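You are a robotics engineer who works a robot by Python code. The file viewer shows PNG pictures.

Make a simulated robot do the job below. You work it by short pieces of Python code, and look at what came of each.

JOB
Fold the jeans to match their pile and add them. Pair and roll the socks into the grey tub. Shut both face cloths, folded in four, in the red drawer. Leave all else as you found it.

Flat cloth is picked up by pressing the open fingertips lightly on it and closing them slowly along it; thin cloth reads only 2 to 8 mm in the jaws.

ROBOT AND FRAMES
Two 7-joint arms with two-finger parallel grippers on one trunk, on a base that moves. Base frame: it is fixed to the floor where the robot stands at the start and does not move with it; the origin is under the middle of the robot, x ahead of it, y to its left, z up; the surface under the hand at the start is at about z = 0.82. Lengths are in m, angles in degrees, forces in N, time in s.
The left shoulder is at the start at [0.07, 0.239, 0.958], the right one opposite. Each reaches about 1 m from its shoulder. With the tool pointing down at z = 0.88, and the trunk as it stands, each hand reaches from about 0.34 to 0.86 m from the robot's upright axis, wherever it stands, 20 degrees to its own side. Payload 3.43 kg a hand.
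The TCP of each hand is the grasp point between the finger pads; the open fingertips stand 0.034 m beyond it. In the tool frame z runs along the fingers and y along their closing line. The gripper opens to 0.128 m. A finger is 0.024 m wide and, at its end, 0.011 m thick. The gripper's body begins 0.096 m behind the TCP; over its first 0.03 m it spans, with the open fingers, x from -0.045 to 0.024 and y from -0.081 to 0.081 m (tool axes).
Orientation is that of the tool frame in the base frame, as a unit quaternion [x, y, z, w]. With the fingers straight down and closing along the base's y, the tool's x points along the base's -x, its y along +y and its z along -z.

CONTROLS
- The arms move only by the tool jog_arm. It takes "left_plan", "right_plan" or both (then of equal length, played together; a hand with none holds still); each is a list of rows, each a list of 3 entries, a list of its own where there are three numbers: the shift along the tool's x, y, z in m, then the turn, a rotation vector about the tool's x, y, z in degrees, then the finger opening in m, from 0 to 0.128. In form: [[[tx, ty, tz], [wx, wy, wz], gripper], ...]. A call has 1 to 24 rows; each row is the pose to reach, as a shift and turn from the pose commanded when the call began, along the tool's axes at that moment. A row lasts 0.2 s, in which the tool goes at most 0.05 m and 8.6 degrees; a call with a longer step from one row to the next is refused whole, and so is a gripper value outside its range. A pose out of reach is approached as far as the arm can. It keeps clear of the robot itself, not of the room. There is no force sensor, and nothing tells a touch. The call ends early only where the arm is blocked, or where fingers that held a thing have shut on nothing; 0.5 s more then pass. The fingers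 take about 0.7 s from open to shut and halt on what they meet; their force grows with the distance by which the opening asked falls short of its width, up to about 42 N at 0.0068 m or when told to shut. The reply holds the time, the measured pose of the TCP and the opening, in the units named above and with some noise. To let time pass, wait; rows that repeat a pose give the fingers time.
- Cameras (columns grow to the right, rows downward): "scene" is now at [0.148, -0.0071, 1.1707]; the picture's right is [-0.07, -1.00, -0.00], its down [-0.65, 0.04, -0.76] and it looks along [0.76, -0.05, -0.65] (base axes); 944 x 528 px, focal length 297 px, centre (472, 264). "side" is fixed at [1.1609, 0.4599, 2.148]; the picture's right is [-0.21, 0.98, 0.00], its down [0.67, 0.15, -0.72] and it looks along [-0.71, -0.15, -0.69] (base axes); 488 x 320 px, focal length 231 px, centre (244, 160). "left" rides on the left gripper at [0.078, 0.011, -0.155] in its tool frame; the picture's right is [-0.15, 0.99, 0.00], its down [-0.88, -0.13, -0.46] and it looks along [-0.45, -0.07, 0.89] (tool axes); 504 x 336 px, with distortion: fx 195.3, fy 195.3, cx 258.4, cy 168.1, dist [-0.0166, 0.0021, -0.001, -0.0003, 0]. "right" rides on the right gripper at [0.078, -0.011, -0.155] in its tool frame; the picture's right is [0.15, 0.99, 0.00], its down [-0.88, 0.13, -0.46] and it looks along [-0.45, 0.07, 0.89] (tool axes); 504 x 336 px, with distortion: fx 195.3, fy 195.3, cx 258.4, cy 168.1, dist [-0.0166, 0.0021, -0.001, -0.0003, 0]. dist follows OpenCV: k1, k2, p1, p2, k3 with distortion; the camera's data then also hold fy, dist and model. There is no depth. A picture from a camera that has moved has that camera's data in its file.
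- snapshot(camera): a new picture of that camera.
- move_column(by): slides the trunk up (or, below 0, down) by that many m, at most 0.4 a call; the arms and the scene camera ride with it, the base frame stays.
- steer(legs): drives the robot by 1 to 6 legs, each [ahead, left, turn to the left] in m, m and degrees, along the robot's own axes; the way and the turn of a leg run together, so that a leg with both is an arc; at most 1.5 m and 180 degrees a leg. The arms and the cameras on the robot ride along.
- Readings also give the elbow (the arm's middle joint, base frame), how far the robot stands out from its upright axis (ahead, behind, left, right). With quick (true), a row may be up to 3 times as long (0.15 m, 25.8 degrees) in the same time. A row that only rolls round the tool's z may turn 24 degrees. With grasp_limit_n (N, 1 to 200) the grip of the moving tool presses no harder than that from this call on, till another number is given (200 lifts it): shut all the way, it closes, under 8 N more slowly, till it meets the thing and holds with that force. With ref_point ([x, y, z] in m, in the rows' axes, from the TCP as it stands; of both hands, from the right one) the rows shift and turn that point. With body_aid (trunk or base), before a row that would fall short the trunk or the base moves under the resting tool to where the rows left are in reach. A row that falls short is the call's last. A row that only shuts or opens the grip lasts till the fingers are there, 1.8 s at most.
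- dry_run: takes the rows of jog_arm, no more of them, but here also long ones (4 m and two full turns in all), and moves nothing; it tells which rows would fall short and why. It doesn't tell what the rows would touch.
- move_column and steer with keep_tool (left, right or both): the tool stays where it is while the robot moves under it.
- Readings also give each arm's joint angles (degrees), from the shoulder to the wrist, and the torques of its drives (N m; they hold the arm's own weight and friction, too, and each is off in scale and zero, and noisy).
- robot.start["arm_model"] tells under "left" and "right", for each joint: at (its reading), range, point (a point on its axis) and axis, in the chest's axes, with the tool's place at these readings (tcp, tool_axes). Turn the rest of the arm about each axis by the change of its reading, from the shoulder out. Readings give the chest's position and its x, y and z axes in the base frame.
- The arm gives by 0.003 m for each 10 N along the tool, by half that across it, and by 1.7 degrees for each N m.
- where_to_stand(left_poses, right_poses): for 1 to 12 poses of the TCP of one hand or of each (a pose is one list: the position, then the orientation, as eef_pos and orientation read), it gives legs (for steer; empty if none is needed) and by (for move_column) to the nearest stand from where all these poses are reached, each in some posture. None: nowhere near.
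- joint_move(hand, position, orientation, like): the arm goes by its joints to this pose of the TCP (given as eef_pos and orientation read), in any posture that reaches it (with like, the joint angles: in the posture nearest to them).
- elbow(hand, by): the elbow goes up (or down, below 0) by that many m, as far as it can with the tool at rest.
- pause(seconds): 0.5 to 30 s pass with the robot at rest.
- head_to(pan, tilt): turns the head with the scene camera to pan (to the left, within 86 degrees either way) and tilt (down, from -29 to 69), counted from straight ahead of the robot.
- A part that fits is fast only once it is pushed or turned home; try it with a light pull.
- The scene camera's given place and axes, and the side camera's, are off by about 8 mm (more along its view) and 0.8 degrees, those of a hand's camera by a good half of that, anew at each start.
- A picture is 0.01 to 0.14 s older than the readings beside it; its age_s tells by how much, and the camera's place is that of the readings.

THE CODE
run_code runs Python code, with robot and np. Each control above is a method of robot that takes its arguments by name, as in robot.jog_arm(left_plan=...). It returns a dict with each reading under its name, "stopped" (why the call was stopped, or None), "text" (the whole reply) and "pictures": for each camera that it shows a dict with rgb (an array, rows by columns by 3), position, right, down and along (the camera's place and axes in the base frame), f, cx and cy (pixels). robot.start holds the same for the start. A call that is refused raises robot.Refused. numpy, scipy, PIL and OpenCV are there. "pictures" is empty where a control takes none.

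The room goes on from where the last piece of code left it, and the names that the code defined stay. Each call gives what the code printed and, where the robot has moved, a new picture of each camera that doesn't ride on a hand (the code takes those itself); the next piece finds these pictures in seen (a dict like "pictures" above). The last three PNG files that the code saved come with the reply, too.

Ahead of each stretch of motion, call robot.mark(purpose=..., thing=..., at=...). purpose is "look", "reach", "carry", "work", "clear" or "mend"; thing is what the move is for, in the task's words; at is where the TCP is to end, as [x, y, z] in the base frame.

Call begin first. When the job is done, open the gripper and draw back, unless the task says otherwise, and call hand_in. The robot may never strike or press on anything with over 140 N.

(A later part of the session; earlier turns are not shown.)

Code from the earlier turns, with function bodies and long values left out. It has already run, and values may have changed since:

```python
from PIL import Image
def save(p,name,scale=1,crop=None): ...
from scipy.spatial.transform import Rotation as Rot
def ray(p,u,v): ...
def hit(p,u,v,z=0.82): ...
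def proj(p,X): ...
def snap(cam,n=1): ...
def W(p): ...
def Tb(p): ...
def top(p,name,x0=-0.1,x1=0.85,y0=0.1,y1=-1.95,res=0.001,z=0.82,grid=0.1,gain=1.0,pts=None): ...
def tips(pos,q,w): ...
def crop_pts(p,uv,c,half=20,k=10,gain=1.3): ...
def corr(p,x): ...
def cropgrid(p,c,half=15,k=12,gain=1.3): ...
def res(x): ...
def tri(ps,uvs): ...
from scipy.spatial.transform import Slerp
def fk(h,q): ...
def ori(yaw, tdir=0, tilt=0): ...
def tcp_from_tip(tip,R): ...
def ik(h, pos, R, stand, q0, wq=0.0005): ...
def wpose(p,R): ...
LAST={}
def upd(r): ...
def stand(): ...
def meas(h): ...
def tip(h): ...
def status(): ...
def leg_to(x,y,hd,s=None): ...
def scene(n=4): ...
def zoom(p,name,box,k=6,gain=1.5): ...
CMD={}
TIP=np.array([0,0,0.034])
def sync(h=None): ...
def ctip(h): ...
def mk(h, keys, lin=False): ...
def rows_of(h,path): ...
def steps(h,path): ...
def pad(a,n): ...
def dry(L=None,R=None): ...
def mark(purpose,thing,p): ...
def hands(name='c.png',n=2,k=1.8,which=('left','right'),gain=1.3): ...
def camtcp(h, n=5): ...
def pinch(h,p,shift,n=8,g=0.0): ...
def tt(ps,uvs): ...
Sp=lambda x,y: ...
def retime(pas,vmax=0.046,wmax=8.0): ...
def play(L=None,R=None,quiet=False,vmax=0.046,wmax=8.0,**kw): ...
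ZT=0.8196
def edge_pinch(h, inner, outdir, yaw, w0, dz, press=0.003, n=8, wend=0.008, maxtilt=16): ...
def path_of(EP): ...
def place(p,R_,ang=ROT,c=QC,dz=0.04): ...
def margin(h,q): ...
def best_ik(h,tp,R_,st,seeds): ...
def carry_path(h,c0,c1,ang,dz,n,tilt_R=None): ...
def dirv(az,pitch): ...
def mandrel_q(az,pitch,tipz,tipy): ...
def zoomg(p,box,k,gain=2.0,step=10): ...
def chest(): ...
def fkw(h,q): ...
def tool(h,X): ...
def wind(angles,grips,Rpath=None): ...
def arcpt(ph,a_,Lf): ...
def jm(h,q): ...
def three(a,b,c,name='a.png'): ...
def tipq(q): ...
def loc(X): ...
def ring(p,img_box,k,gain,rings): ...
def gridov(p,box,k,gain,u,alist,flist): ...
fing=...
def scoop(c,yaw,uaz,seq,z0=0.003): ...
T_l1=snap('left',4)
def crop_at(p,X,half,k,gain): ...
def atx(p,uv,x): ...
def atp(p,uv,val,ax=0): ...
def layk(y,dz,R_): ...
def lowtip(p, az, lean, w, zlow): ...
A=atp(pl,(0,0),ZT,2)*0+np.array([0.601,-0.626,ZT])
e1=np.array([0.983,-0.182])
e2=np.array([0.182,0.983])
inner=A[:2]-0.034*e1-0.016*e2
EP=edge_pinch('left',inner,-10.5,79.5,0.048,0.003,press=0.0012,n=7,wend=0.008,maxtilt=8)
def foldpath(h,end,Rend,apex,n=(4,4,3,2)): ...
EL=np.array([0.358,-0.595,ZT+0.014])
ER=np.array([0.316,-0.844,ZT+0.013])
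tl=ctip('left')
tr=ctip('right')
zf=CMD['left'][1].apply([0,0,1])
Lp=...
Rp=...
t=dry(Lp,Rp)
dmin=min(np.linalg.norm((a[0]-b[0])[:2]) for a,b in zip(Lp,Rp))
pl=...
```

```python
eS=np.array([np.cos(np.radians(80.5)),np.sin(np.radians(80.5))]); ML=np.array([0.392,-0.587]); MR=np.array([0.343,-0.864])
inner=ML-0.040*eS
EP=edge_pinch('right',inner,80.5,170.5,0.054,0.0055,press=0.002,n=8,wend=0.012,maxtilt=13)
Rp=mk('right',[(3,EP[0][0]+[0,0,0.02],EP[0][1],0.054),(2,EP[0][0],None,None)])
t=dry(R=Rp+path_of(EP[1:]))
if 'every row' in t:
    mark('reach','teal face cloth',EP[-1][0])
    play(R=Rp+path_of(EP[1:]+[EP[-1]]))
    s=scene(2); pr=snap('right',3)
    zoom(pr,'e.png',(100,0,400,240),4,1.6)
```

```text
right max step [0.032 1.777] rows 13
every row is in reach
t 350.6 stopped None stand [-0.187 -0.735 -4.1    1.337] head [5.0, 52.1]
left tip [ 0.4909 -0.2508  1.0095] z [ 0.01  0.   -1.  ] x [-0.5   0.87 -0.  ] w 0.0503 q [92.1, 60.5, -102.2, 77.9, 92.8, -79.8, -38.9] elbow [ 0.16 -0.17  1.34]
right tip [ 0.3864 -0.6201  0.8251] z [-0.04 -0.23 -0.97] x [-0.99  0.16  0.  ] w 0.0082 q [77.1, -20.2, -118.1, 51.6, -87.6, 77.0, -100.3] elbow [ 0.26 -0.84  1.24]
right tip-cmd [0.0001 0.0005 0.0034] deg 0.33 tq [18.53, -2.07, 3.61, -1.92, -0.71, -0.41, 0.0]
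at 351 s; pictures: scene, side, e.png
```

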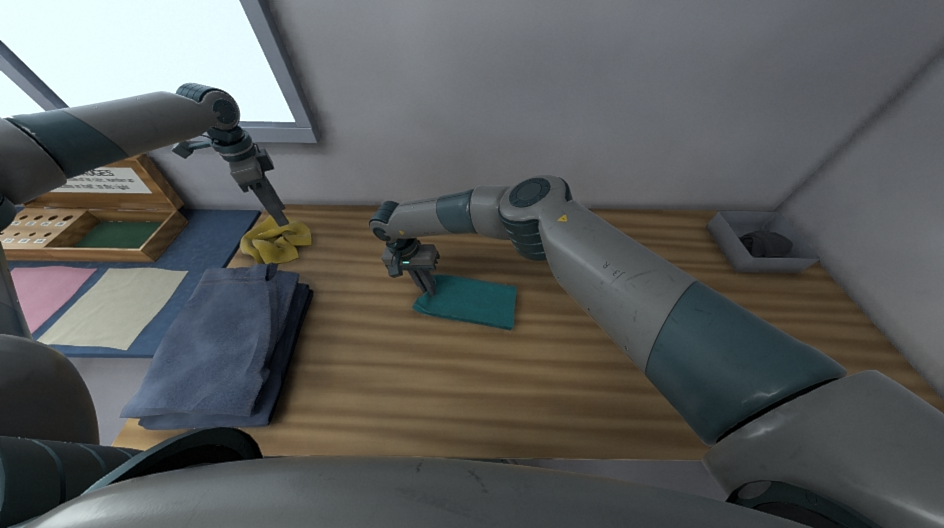

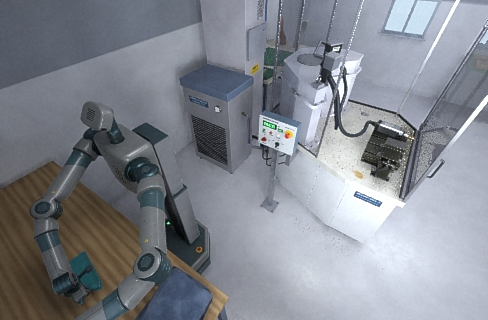

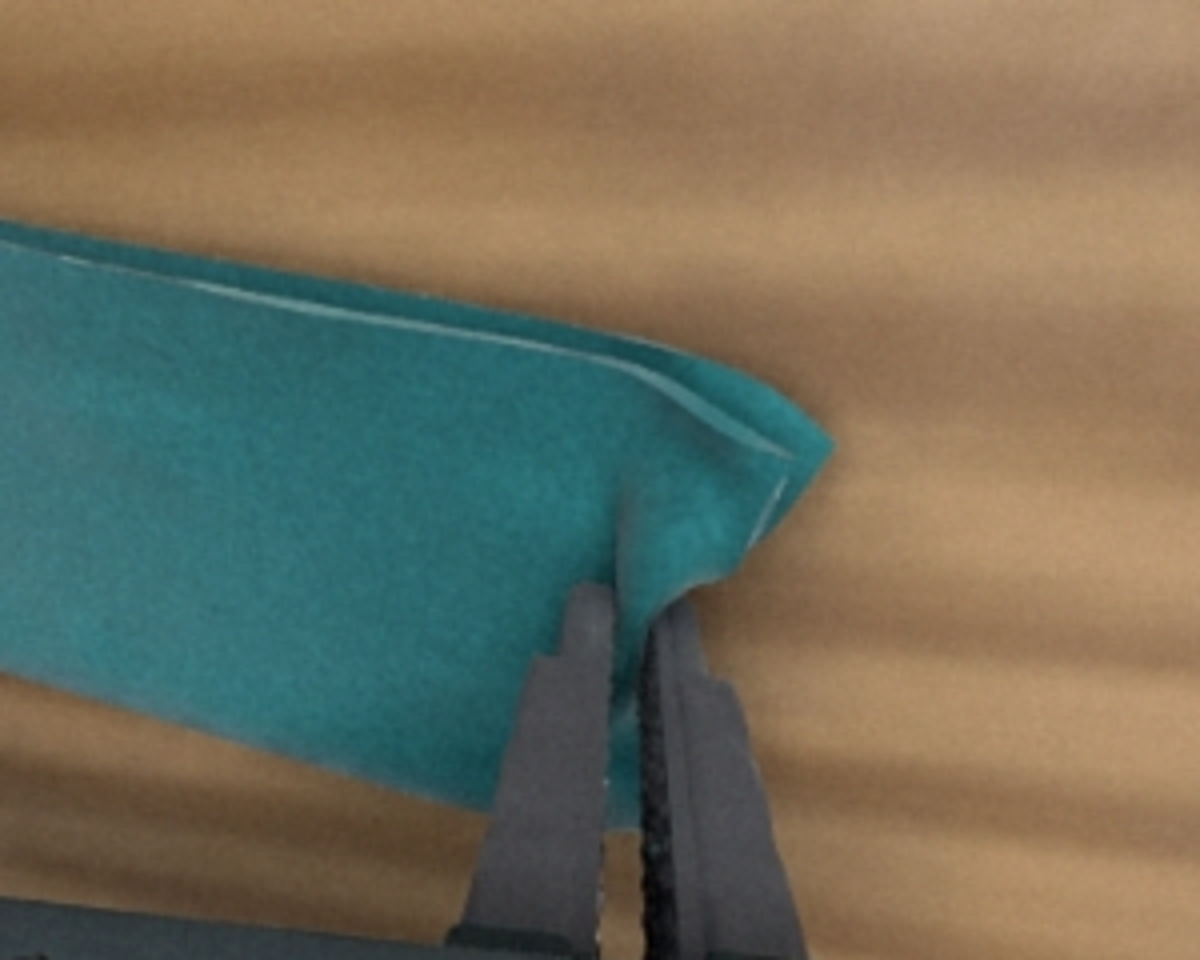

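```python
nr=atp(s,(513.3,328.5),ZT+0.004,2); fr=atp(s,(516,286.5),ZT+0.012,2); print(nr,fr)
MR=np.array([0.345,-0.860])
ER=np.r_[MR+0.043*eS,ZT+0.024]
Rp=foldpath('right',ER,ori(170.5,80.5,35),0.088)
t=dry(R=Rp)
if 'every row' in t:
    mark('work','fold the teal face cloth in four',ER)
    play(R=Rp)
    s=scene(3); pr=snap('right',3)
    Image.fromarray(np.hstack([top(p,None,0.24,0.50,-0.66,-0.94,0.0003,ZT+0.008,0.02,1.6) for p in(s,pr)])).save('f.png')
    zoom(pr,'e.png',(100,0,400,240),4,1.6)
```

```text
[ 0.2803 -0.8443  0.8236] [ 0.4062 -0.8609  0.8316]
right max step [0.03 5.28] rows 14
every row is in reach
t 354.6 stopped None stand [-0.187 -0.735 -4.1    1.337] head [5.0, 52.1]
left tip [ 0.4917 -0.2506  1.0096] z [ 0.  0. -1.] x [-0.5   0.87 -0.  ] w 0.0503 q [92.1, 60.6, -102.1, 77.6, 93.1, -79.9, -39.4] elbow [ 0.16 -0.17  1.34]
right tip [ 0.3517 -0.8189  0.8432] z [ 0.09  0.56 -0.82] x [-0.99  0.16 -0.  ] w 0.0078 q [74.5, 36.9, -112.1, 103.5, -99.7, 29.4, -109.1] elbow [ 0.19 -1.24  1.23]
right tip-cmd [-0.0004 -0.0013 -0.0004] deg 0.26 tq [19.89, 2.61, 8.18, 2.69, -0.12, -0.59, 0.02]
at 355 s; pictures: scene, side, f.png, e.png
```

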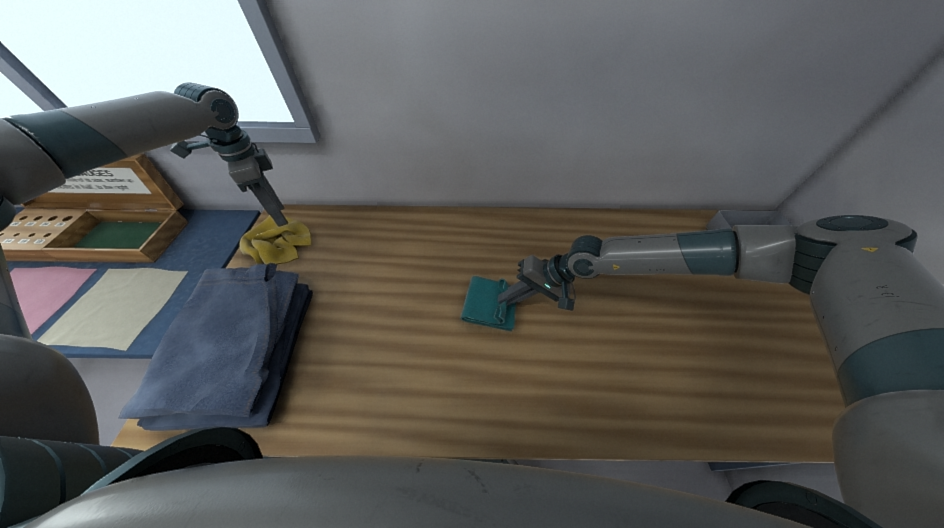

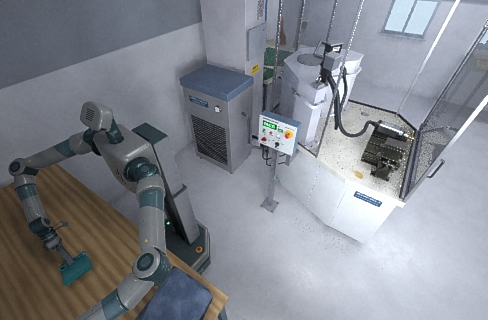

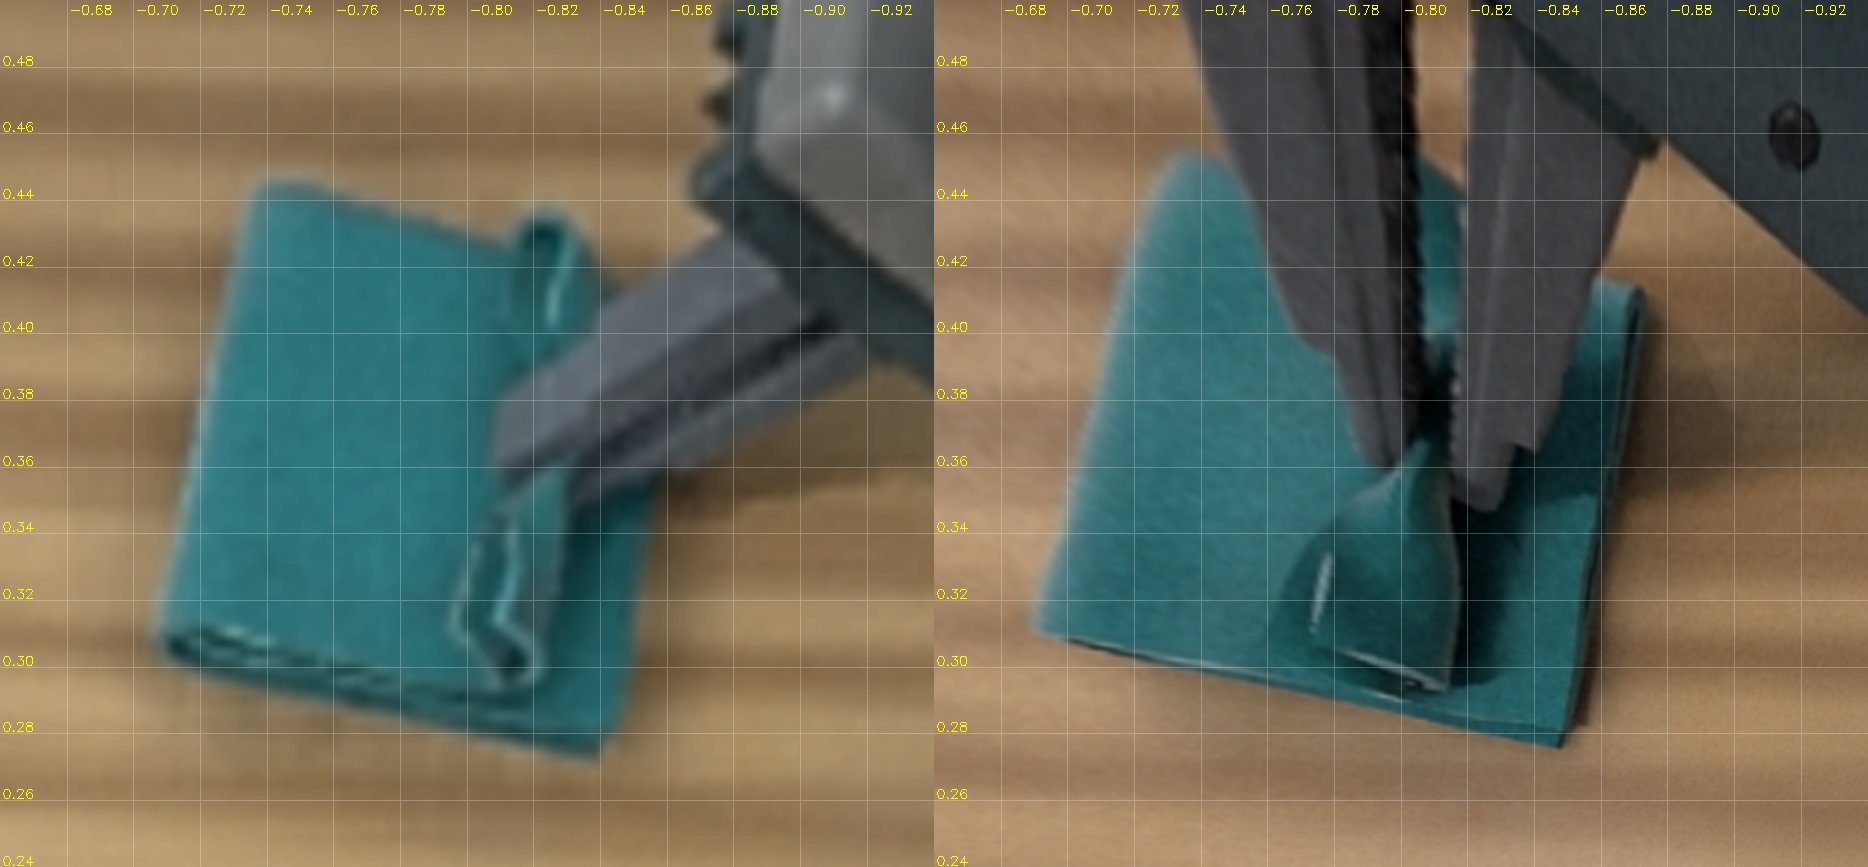

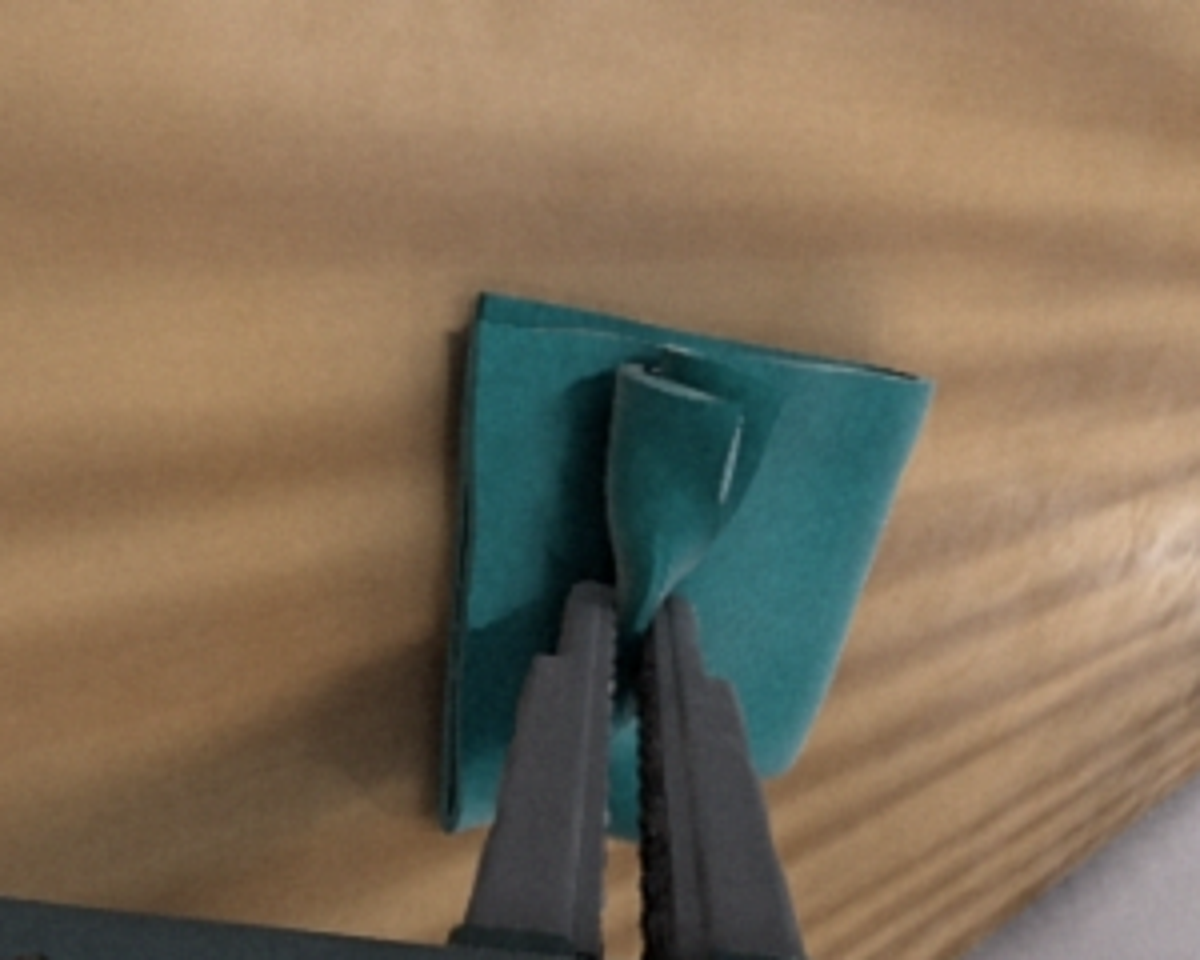

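```python
E3=np.r_[eS,0]; t0=ctip('right'); t1=t0-0.006*E3+[-0.002,0,-0.003]
Rp=mk('right',[(2,t1,None,None),(3,t1+[0,0,0.004]-0.004*E3,ori(170.5,80.5,28),0.028),(4,t1+[0,0,0.008]-0.06*E3,ori(170.5,80.5,20),0.028),(3,t1+[0,0,0.07]-0.085*E3,ori(170.5,80.5,10),0.04)])
t=dry(R=Rp)
if 'every row' in t:
    mark('clear','teal face cloth',t1+[0,0,0.07]-0.085*E3)
    play(R=Rp)
    s=scene(3); pr=snap('right',3)
    Image.fromarray(np.hstack([top(p,None,0.24,0.50,-0.66,-0.94,0.0003,ZT+0.012,0.02,1.6) for p in(s,pr)])).save('f.png')
    zoom(pr,'e.png',(150,0,450,240),4,1.6)
```

```text
right max step [0.029 3.333] rows 12
every row is in reach
t 357.8 stopped None stand [-0.187 -0.735 -4.1    1.34 ] head [5.0, 52.1]
left tip [ 0.4916 -0.2505  1.0095] z [ 0.  0. -1.] x [-0.5   0.87 -0.  ] w 0.0503 q [91.8, 60.6, -102.2, 77.5, 93.0, -79.5, -39.4] elbow [ 0.16 -0.17  1.34]
right tip [ 0.3344 -0.9088  0.9107] z [ 0.03  0.17 -0.99] x [-0.99  0.17 -0.01] w 0.0402 q [90.4, 36.4, -117.5, 113.0, -100.5, 55.0, -96.0] elbow [ 0.21 -1.24  1.33]
right tip-cmd [-0.0006 -0.0015  0.0001] deg 0.38 tq [21.49, 0.42, 8.21, 0.88, -0.05, -0.07, -0.05]
at 358 s; pictures: scene, side, f.png, e.png
```

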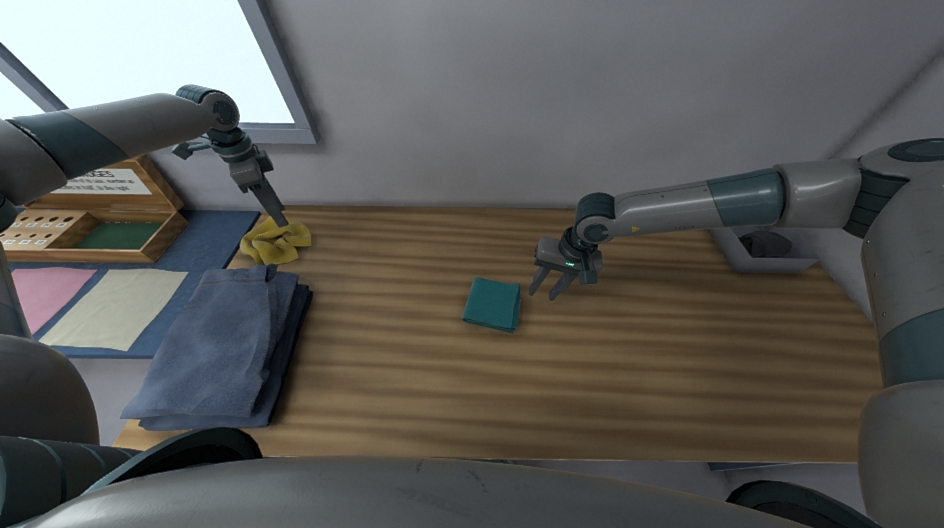

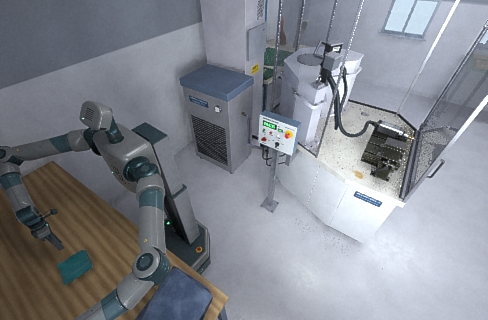

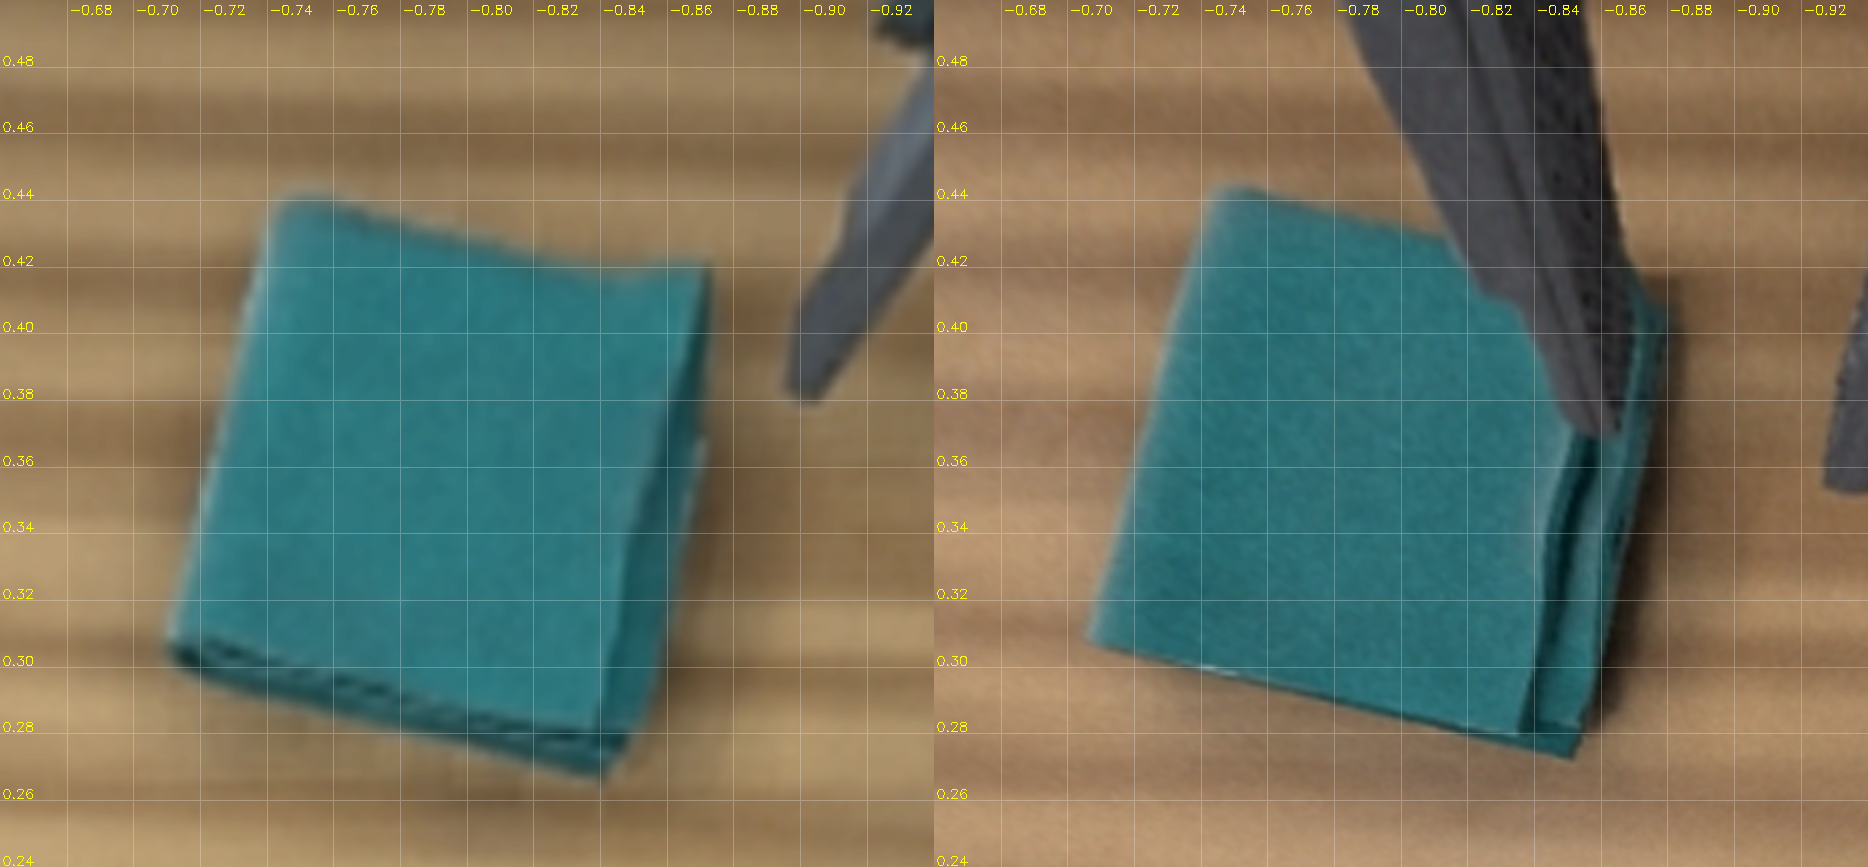

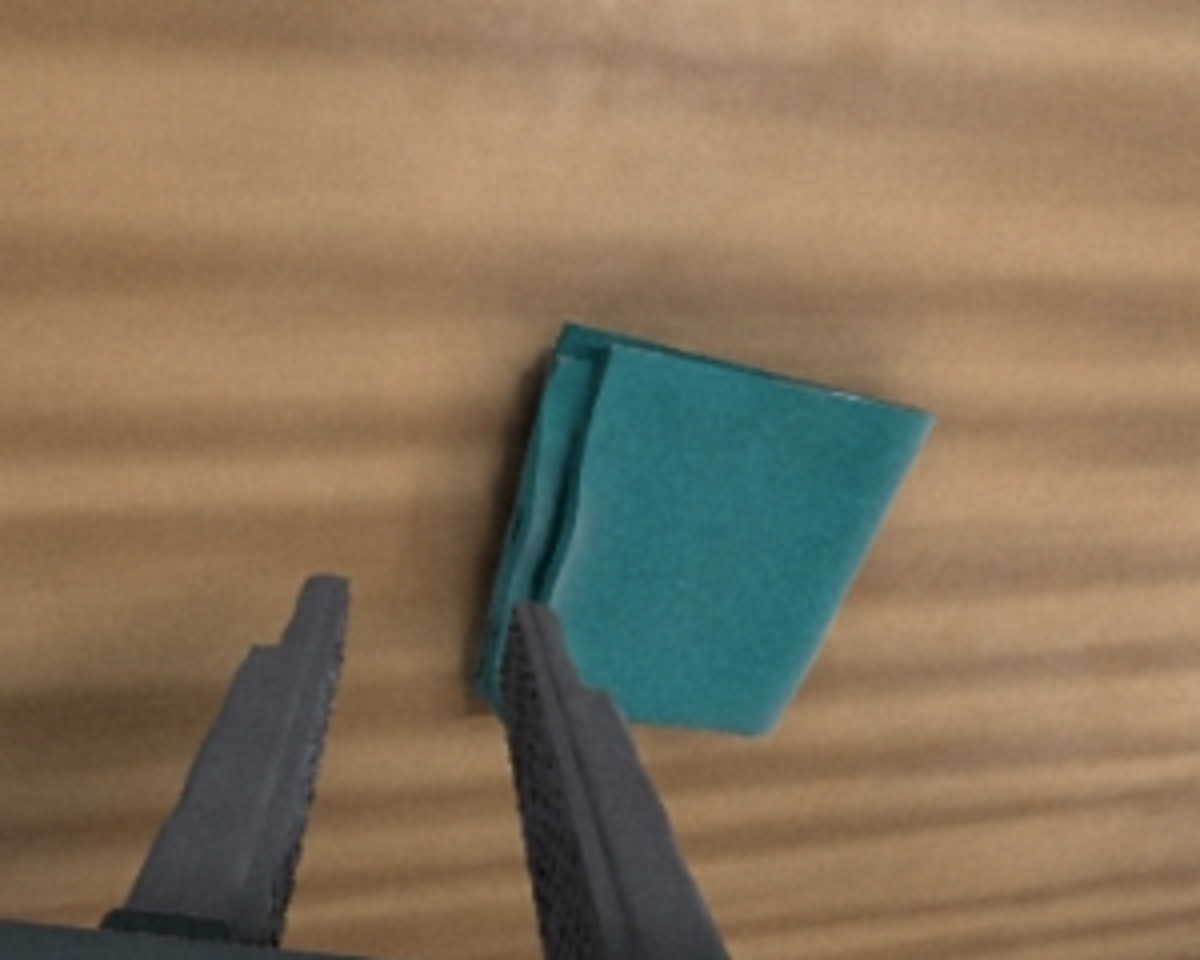

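```python
pl=snap('left',4); s=scene(6); Y_l2=pl; Y_s2=s
Xc=[0.56,-0.16,ZT+0.01]; ims=[]
for p,h in((pl,70),(T_l1,60),(s,35)):
    im,b=crop_at(p,Xc,h,640/(2*h),1.3); print(b); ims.append(im[:638,:638])
Image.fromarray(np.hstack(ims)).save('e.png')
Image.fromarray(np.hstack([top(p,None,0.45,0.72,0.0,-0.26,0.0004,ZT+0.004,0.02,1.3) for p in(pl,T_l1,s)])).save('f.png')
```

```text
(244, 11, 384, 151)
(281, 72, 401, 192)
(254, 209, 324, 279)
at 358 s; pictures: e.png, f.png
```

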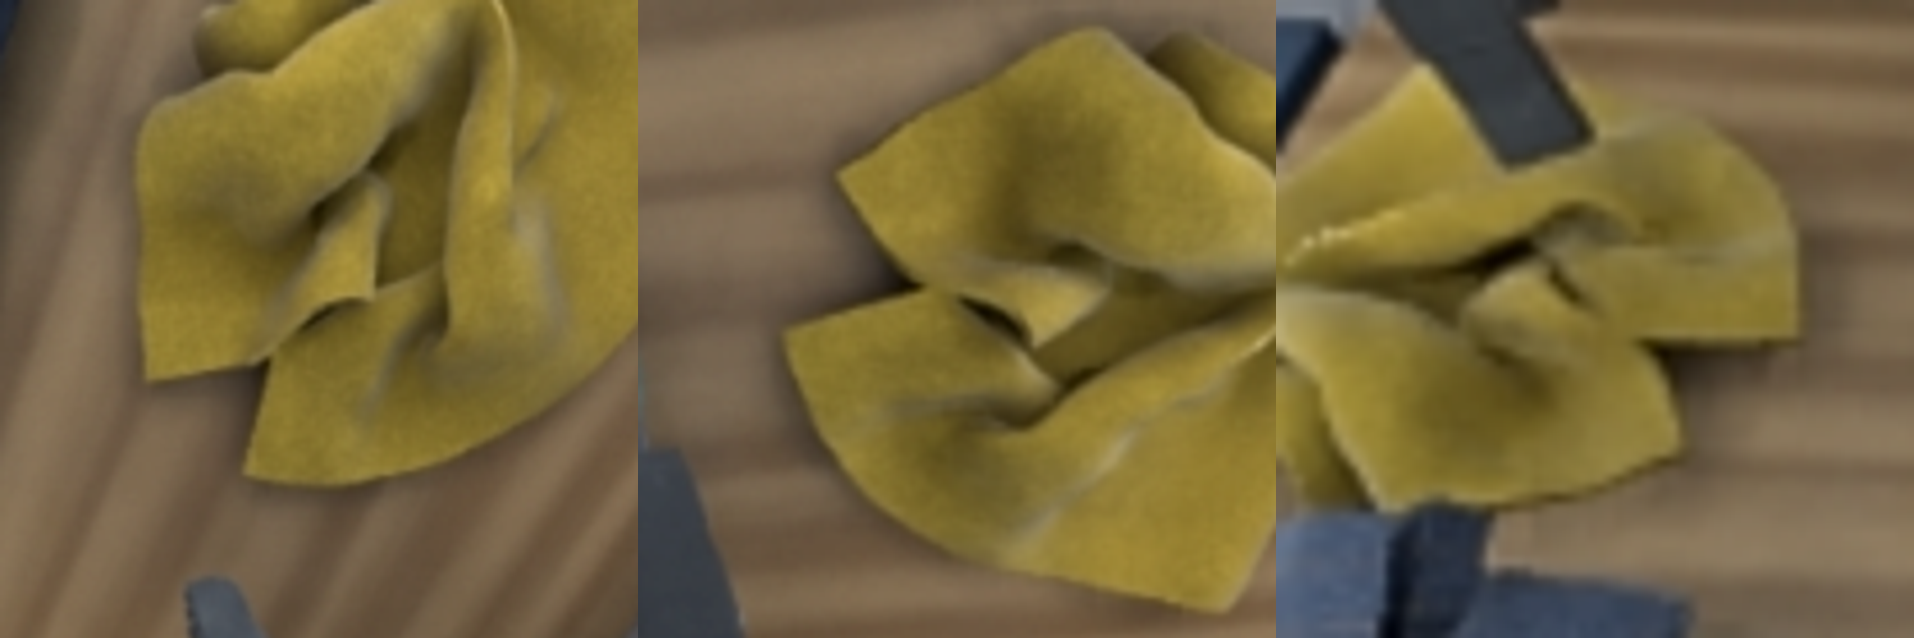

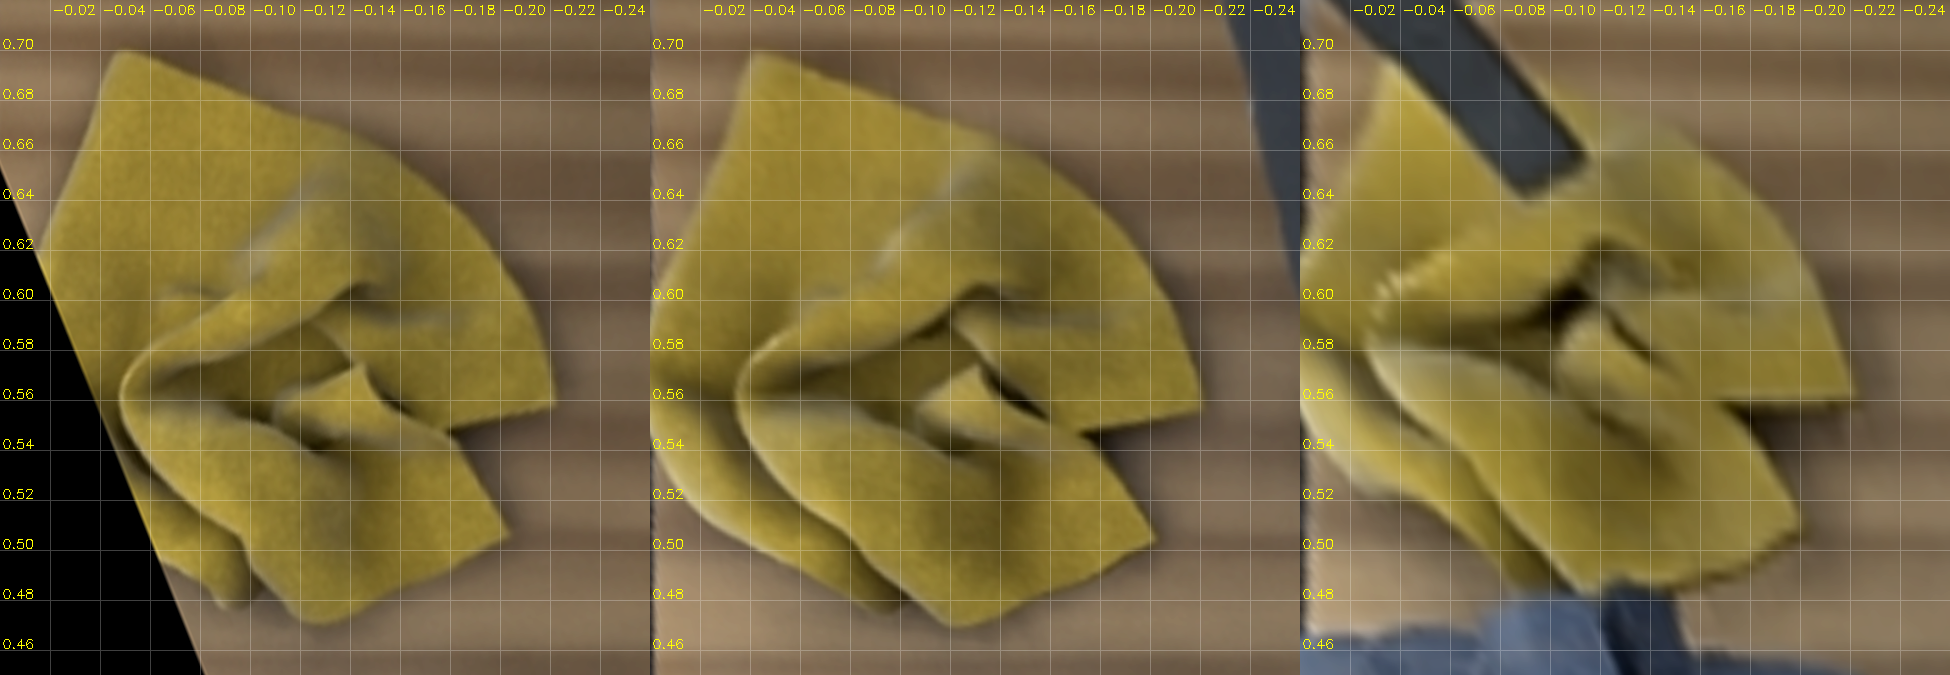

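```python
st=stand()
for stx in(st,[-0.187,-0.66,0,1.34],[-0.187,-0.735,8,1.34]):
    print(np.round(stx,3))
    for h,tp,R_,q7 in[('left',[0.513,-0.187,ZT+0.002],ori(213,123,2),60),('left',[0.44,-0.50,ZT+0.39],ori(75),-20),('right',[0.46,-0.55,1.02],ori(100,100,72),-90),('right',[0.47,-0.65,ZT+0.26],ori(90),0),('right',[0.45,-0.65,ZT+0.012],ori(90,180,12),0),('left',[0.45,-0.40,ZT+0.012],ori(90,180,12),-40),('right',[0.26,-0.65,ZT+0.1],ori(90),0),('left',[0.26,-0.40,ZT+0.1],ori(90),0)]:
        q0=np.array(LAST[h+'_joint angles']); q0[6]=q7
        q,e,ea,el=ik(h,np.array(tp)-R_.apply(TIP),R_,stx,q0); print('   ',h,q.round(0),round(e,4),round(ea,1))
print(tt([pl,s],[tuple(proj(pl,W(np.array([[0.506,-0.2035,ZT+0.004]])))[0][0]),tuple(proj(s,W(np.array([[0.508,-0.203,ZT+0.004]])))[0][0])]))
```

```text
[-0.187 -0.735 -4.1    1.34 ]
    left [  71.   47. -100.   43.   97.  -65.   33.] 0.0 0.0
    left [107.  45. -94.  97. 103. -97. -49.] 0.0 0.0
    right [ 64.   6. -78.  56. -43.  54. -86.] 0.0 0.0
    right [  97.   -6. -101.   62.  -78.   83.  -28.] 0.0 0.0
    right [  70.  -20. -102.   22.  -84.   81.  -52.] 0.0 0.0
    left [  75.   42. -104.   70.   94.  -74.  -59.] 0.0 0.0
    right [  85.   -1. -109.  102.  -99.   72.   11.] 0.0 0.0
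    left [  84.   69. -111.  127.   72.  -71.  -24.] 0.0 0.0
[-0.187 -0.66   0.     1.34 ]
    left [  73.   40. -102.   50.   93.  -66.   44.] 0.0 0.0
    left [106.  31. -93.  92. 104. -95. -45.] 0.0 0.0
    right [ 63.  20. -78.  67. -40.  54. -87.] 0.0 0.0
    right [  99.   10. -104.   77.  -78.   80.  -25.] 0.0 0.0
    right [  74.    2. -104.   52.  -84.   77.  -40.] 0.0 0.0
    left [  75.   30. -104.   68.   94.  -75.  -53.] 0.0 0.0
    right [  84.   14. -109.  114. -103.   74.   13.] 0.0 0.0
    left [  83.   53. -109.  127.   72.  -73.  -13.] 0.0 0.0
[-0.187 -0.735  8.     1.34 ]
    left [  71.   19. -104.   10.  105.  -69.   16.] 0.0034 1.1
    left [105.  28. -93.  85. 103. -95. -55.] 0.0 0.0
    right [ 65.  25. -83.  72. -36.  43. -86.] 0.0 0.0
    right [  99.   11. -105.   78.  -78.   79.  -18.] 0.0 0.0
    right [  74.    4. -104.   53.  -83.   75.  -34.] 0.0 0.0
    left [  75.   23. -103.   55.   94.  -78.  -66.] 0.0 0.0
    right [  87.   11. -111.  111. -101.   71.   20.] 0.0 0.0
    left [  85.   52. -109.  119.   75.  -72.  -28.] 0.0 0.0
[ 0.5063 -0.2038  0.8251] [0.0006, 0.0006]
[ 0.5063 -0.2038  0.8251]
at 358 s; pictures: none, as the robot has not moved
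```

```python
inner=np.array([0.500,-0.1675])
EP=edge_pinch('left',inner,-57,213,0.052,0.003,press=0.0012,n=7,wend=0.008,maxtilt=8)
Lp=mk('left',[(12,EP[0][0]+[0,0,0.05],EP[0][1],0.052)])
t=dry(Lp+path_of(EP))
if 'every row' in t:
    mark('reach','yellow face cloth',EP[-1][0])
    play(Lp)
    pl=snap('left',3)
    top(pl,'f.png',0.45,0.60,-0.10,-0.26,0.0002,ZT+0.005,0.02,1.3,pts=fing('left',0))
```

```text
left max step [0.05  7.753] rows 20
every row is in reach
t 361.5 stopped None stand [-0.187 -0.735 -4.1    1.338] head [5.0, 52.1]
left tip [ 0.5147 -0.1908  0.8711] z [-0.03  0.04 -1.  ] x [-0.84 -0.54  0.  ] w 0.0503 q [78.3, 51.9, -104.2, 53.5, 96.0, -68.6, 38.5] elbow [ 0.2  -0.21  1.27]
right tip [ 0.3347 -0.9096  0.9109] z [ 0.03  0.17 -0.99] x [-0.99  0.17 -0.01] w 0.0402 q [90.6, 36.6, -117.4, 113.1, -100.2, 55.1, -96.1] elbow [ 0.21 -1.24  1.33]
left tip-cmd [ 0.0006 -0.0015  0.001 ] deg 0.28 tq [23.08, 4.04, 8.25, -2.58, -0.03, -0.12, 0.04]
at 362 s; pictures: scene, side, f.png
```

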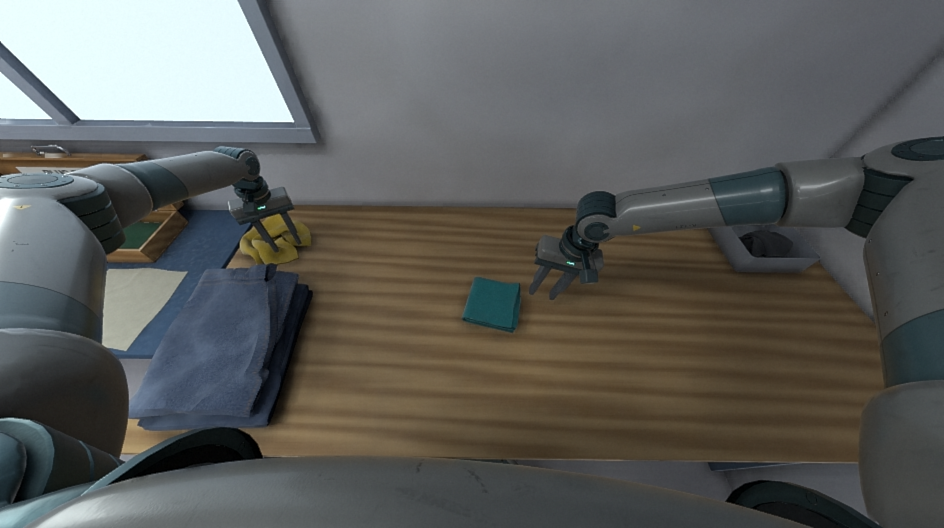

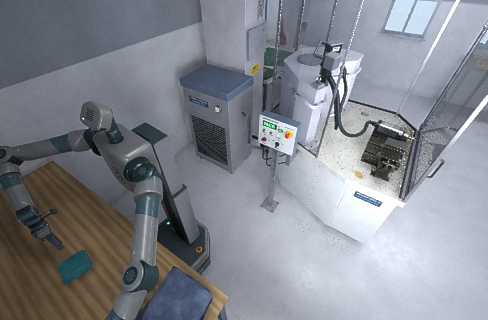

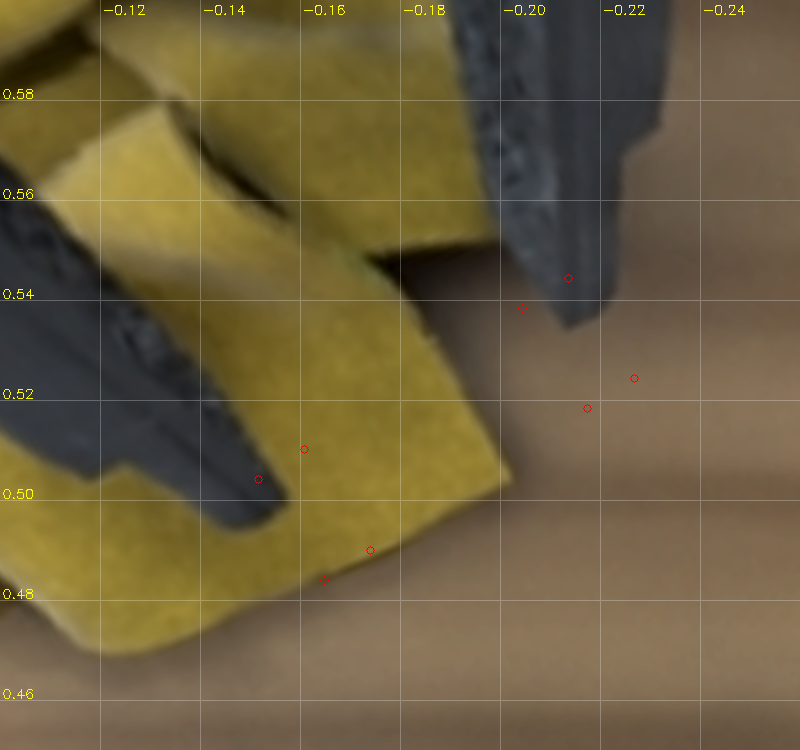

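```python
inner=np.array([0.5025,-0.166])
EP=edge_pinch('left',inner,-57,213,0.052,0.003,press=0.0012,n=7,wend=0.008,maxtilt=8)
Lp=mk('left',[(3,EP[0][0],None,None)])
play(Lp+path_of(EP[1:]+[EP[-1]]))
t0=ctip('left'); TLh=np.array([0.45,-0.49,ZT+0.40])
Lp=mk('left',[(5,t0+[0.02,-0.02,0.15],ori(185),None),(5,t0+[0.01,-0.12,0.32],ori(145),None),(8,TLh,ori(80),None)])
Rp=mk('right',[(18,[0.45,-0.70,1.06],ori(90,90,72),0.05)])
t=dry(Lp,Rp)
if 'every row' in t and LAST['left_grip_width']>0.002:
    mark('carry','yellow face cloth',TLh)
    play(Lp,Rp)
    for i in range(8): scene(1)
    s=scene(2); ps=hands('e.png',1,1.8,gain=1.4); zoom(s,'f.png',(300,80,500,300),5,1.6)
```

```text
t 363.8 stopped None stand [-0.187 -0.735 -4.1    1.338] head [5.0, 52.1]
left tip [ 0.5067 -0.1718  0.823 ] z [-0.07  0.11 -0.99] x [-0.84 -0.54 -0.  ] w 0.0047 q [73.1, 47.5, -103.9, 45.0, 94.0, -67.5, 36.1] elbow [ 0.22 -0.23  1.24]
right tip [ 0.335  -0.9099  0.9103] z [ 0.03  0.17 -0.99] x [-0.99  0.17 -0.01] w 0.0402 q [90.5, 36.5, -117.4, 113.0, -100.2, 55.1, -96.1] elbow [ 0.21 -1.24  1.33]
left tip-cmd [ 0.002  -0.0024  0.0022] deg 0.46 tq [21.21, 6.1, 5.69, -3.35, -0.33, -0.37, 0.12]
left max step [0.045 8.125] rows 18
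right max step [0.015 5.51 ] rows 18
every row is in reach
t 368.9 stopped None stand [-0.187 -0.735 -4.1    1.337] head [5.0, 52.1]
left tip [ 0.4505 -0.4924  1.2205] z [ 0.  0. -1.] x [0.18 0.98 0.  ] w 0.0047 q [108.1, 46.2, -93.0, 96.0, 103.2, -98.4, -45.5] elbow [ 0.23 -0.24  1.44]
right tip [ 0.4493 -0.702   1.0597] z [-0.    0.95 -0.31] x [-0.    0.31  0.95] w 0.0491 q [71.0, 30.7, -89.0, 85.4, -32.5, 38.0, -83.2] elbow [ 0.22 -1.2   1.21]
left tip-cmd [ 0.0005 -0.0024  0.0009] deg 0.27 tq [22.36, -2.66, 10.73, -2.67, -0.1, 0.01, 0.04]
right tip-cmd [-0.0007 -0.002  -0.0003] deg 0.32 tq [23.52, 1.77, 8.75, 2.23, 0.3, -0.18, 0.0]
at 371 s; pictures: scene, side, e.png, f.png
```

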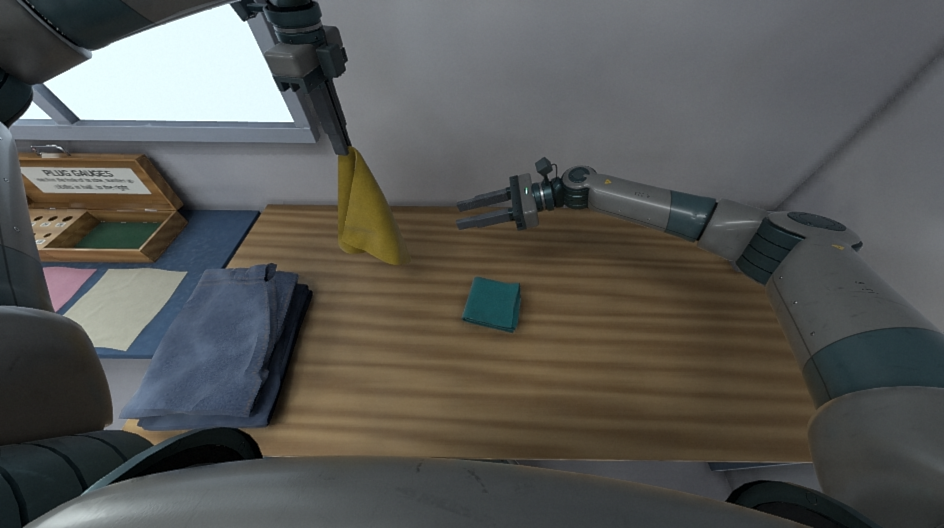

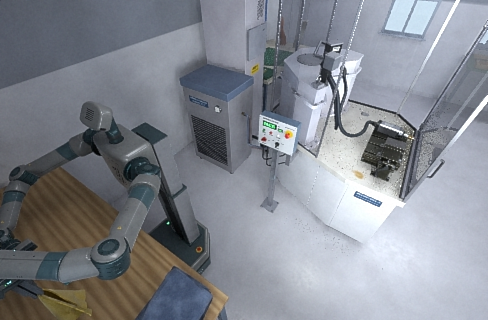

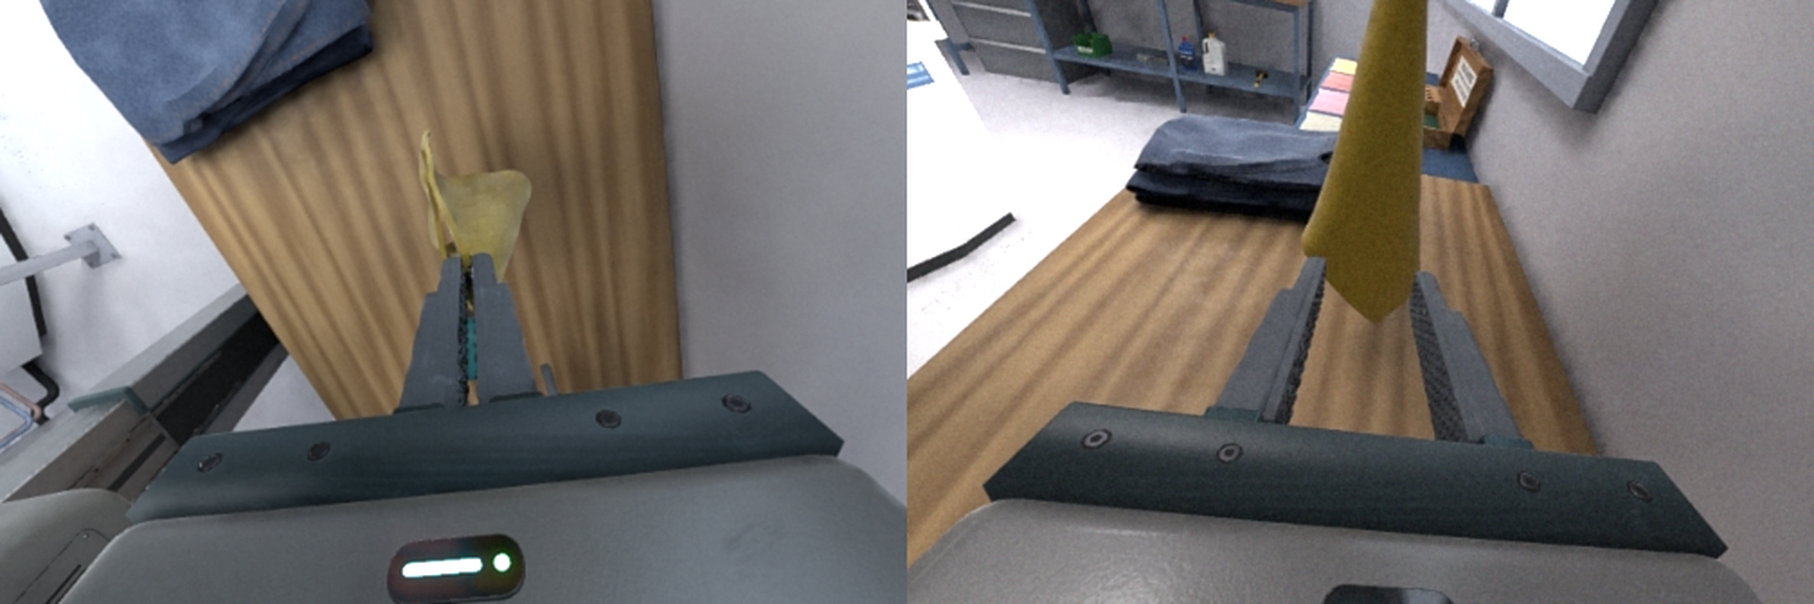

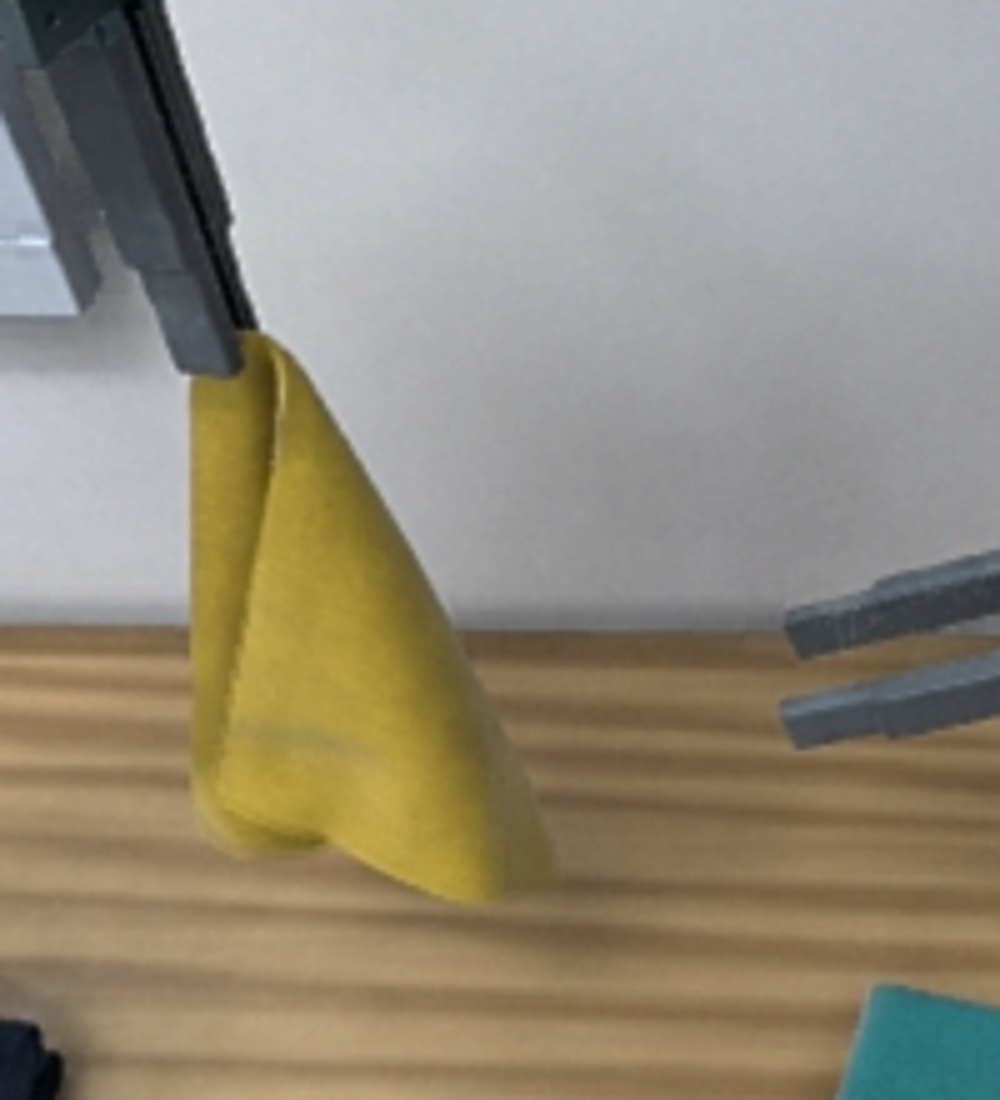

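```python
t0=ctip('left'); TL2=np.array([0.46,-0.55,ZT+0.41]); n=22; Lp=[]
for s_ in np.linspace(0,1,n+1)[1:]:
    e=s_*s_*(3-2*s_)*0.5+0.5*s_; R_=ori(80+140*e); Lp.append((t0+(TL2-t0)*e-R_.apply(TIP),R_,0.0))
Rp=mk('right',[(n,[0.42,-0.70,1.06],ori(75,75,58),0.05)])
t=dry(Lp,Rp)
if 'every row' in t:
    mark('work','spread the yellow face cloth',TL2)
    play(Lp,Rp)
    for i in range(12): scene(1)
    s=scene(2); ps=hands('e.png',1,1.8,gain=1.4); zoom(s,'f.png',(300,80,500,300),5,1.6)
```

```text
left max step [0.003 7.941] rows 22
right max step [0.002 0.931] rows 22
every row is in reach
t 379.4 stopped None stand [-0.187 -0.735 -4.1    1.338] head [5.0, 52.1]
left tip [ 0.4603 -0.5523  1.2304] z [-0.  0. -1.] x [-0.77 -0.64  0.  ] w 0.0047 q [115.4, 38.1, -103.9, 92.5, 109.7, -91.4, 96.4] elbow [ 0.24 -0.29  1.48]
right tip [ 0.4194 -0.7024  1.06  ] z [ 0.22  0.82 -0.53] x [0.14 0.51 0.85] w 0.0491 q [98.9, 28.4, -124.4, 107.8, -40.1, 1.5, -52.7] elbow [ 0.24 -1.19  1.38]
left tip-cmd [ 0.0003 -0.0023  0.0008] deg 0.16 tq [23.94, -2.16, 10.85, -3.14, -0.12, 0.1, 0.1]
right tip-cmd [-0.0006 -0.0024  0.    ] deg 0.15 tq [22.81, -1.41, 8.38, -0.41, -0.2, -0.56, -0.01]
at 380 s; pictures: scene, side, e.png, f.png
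```

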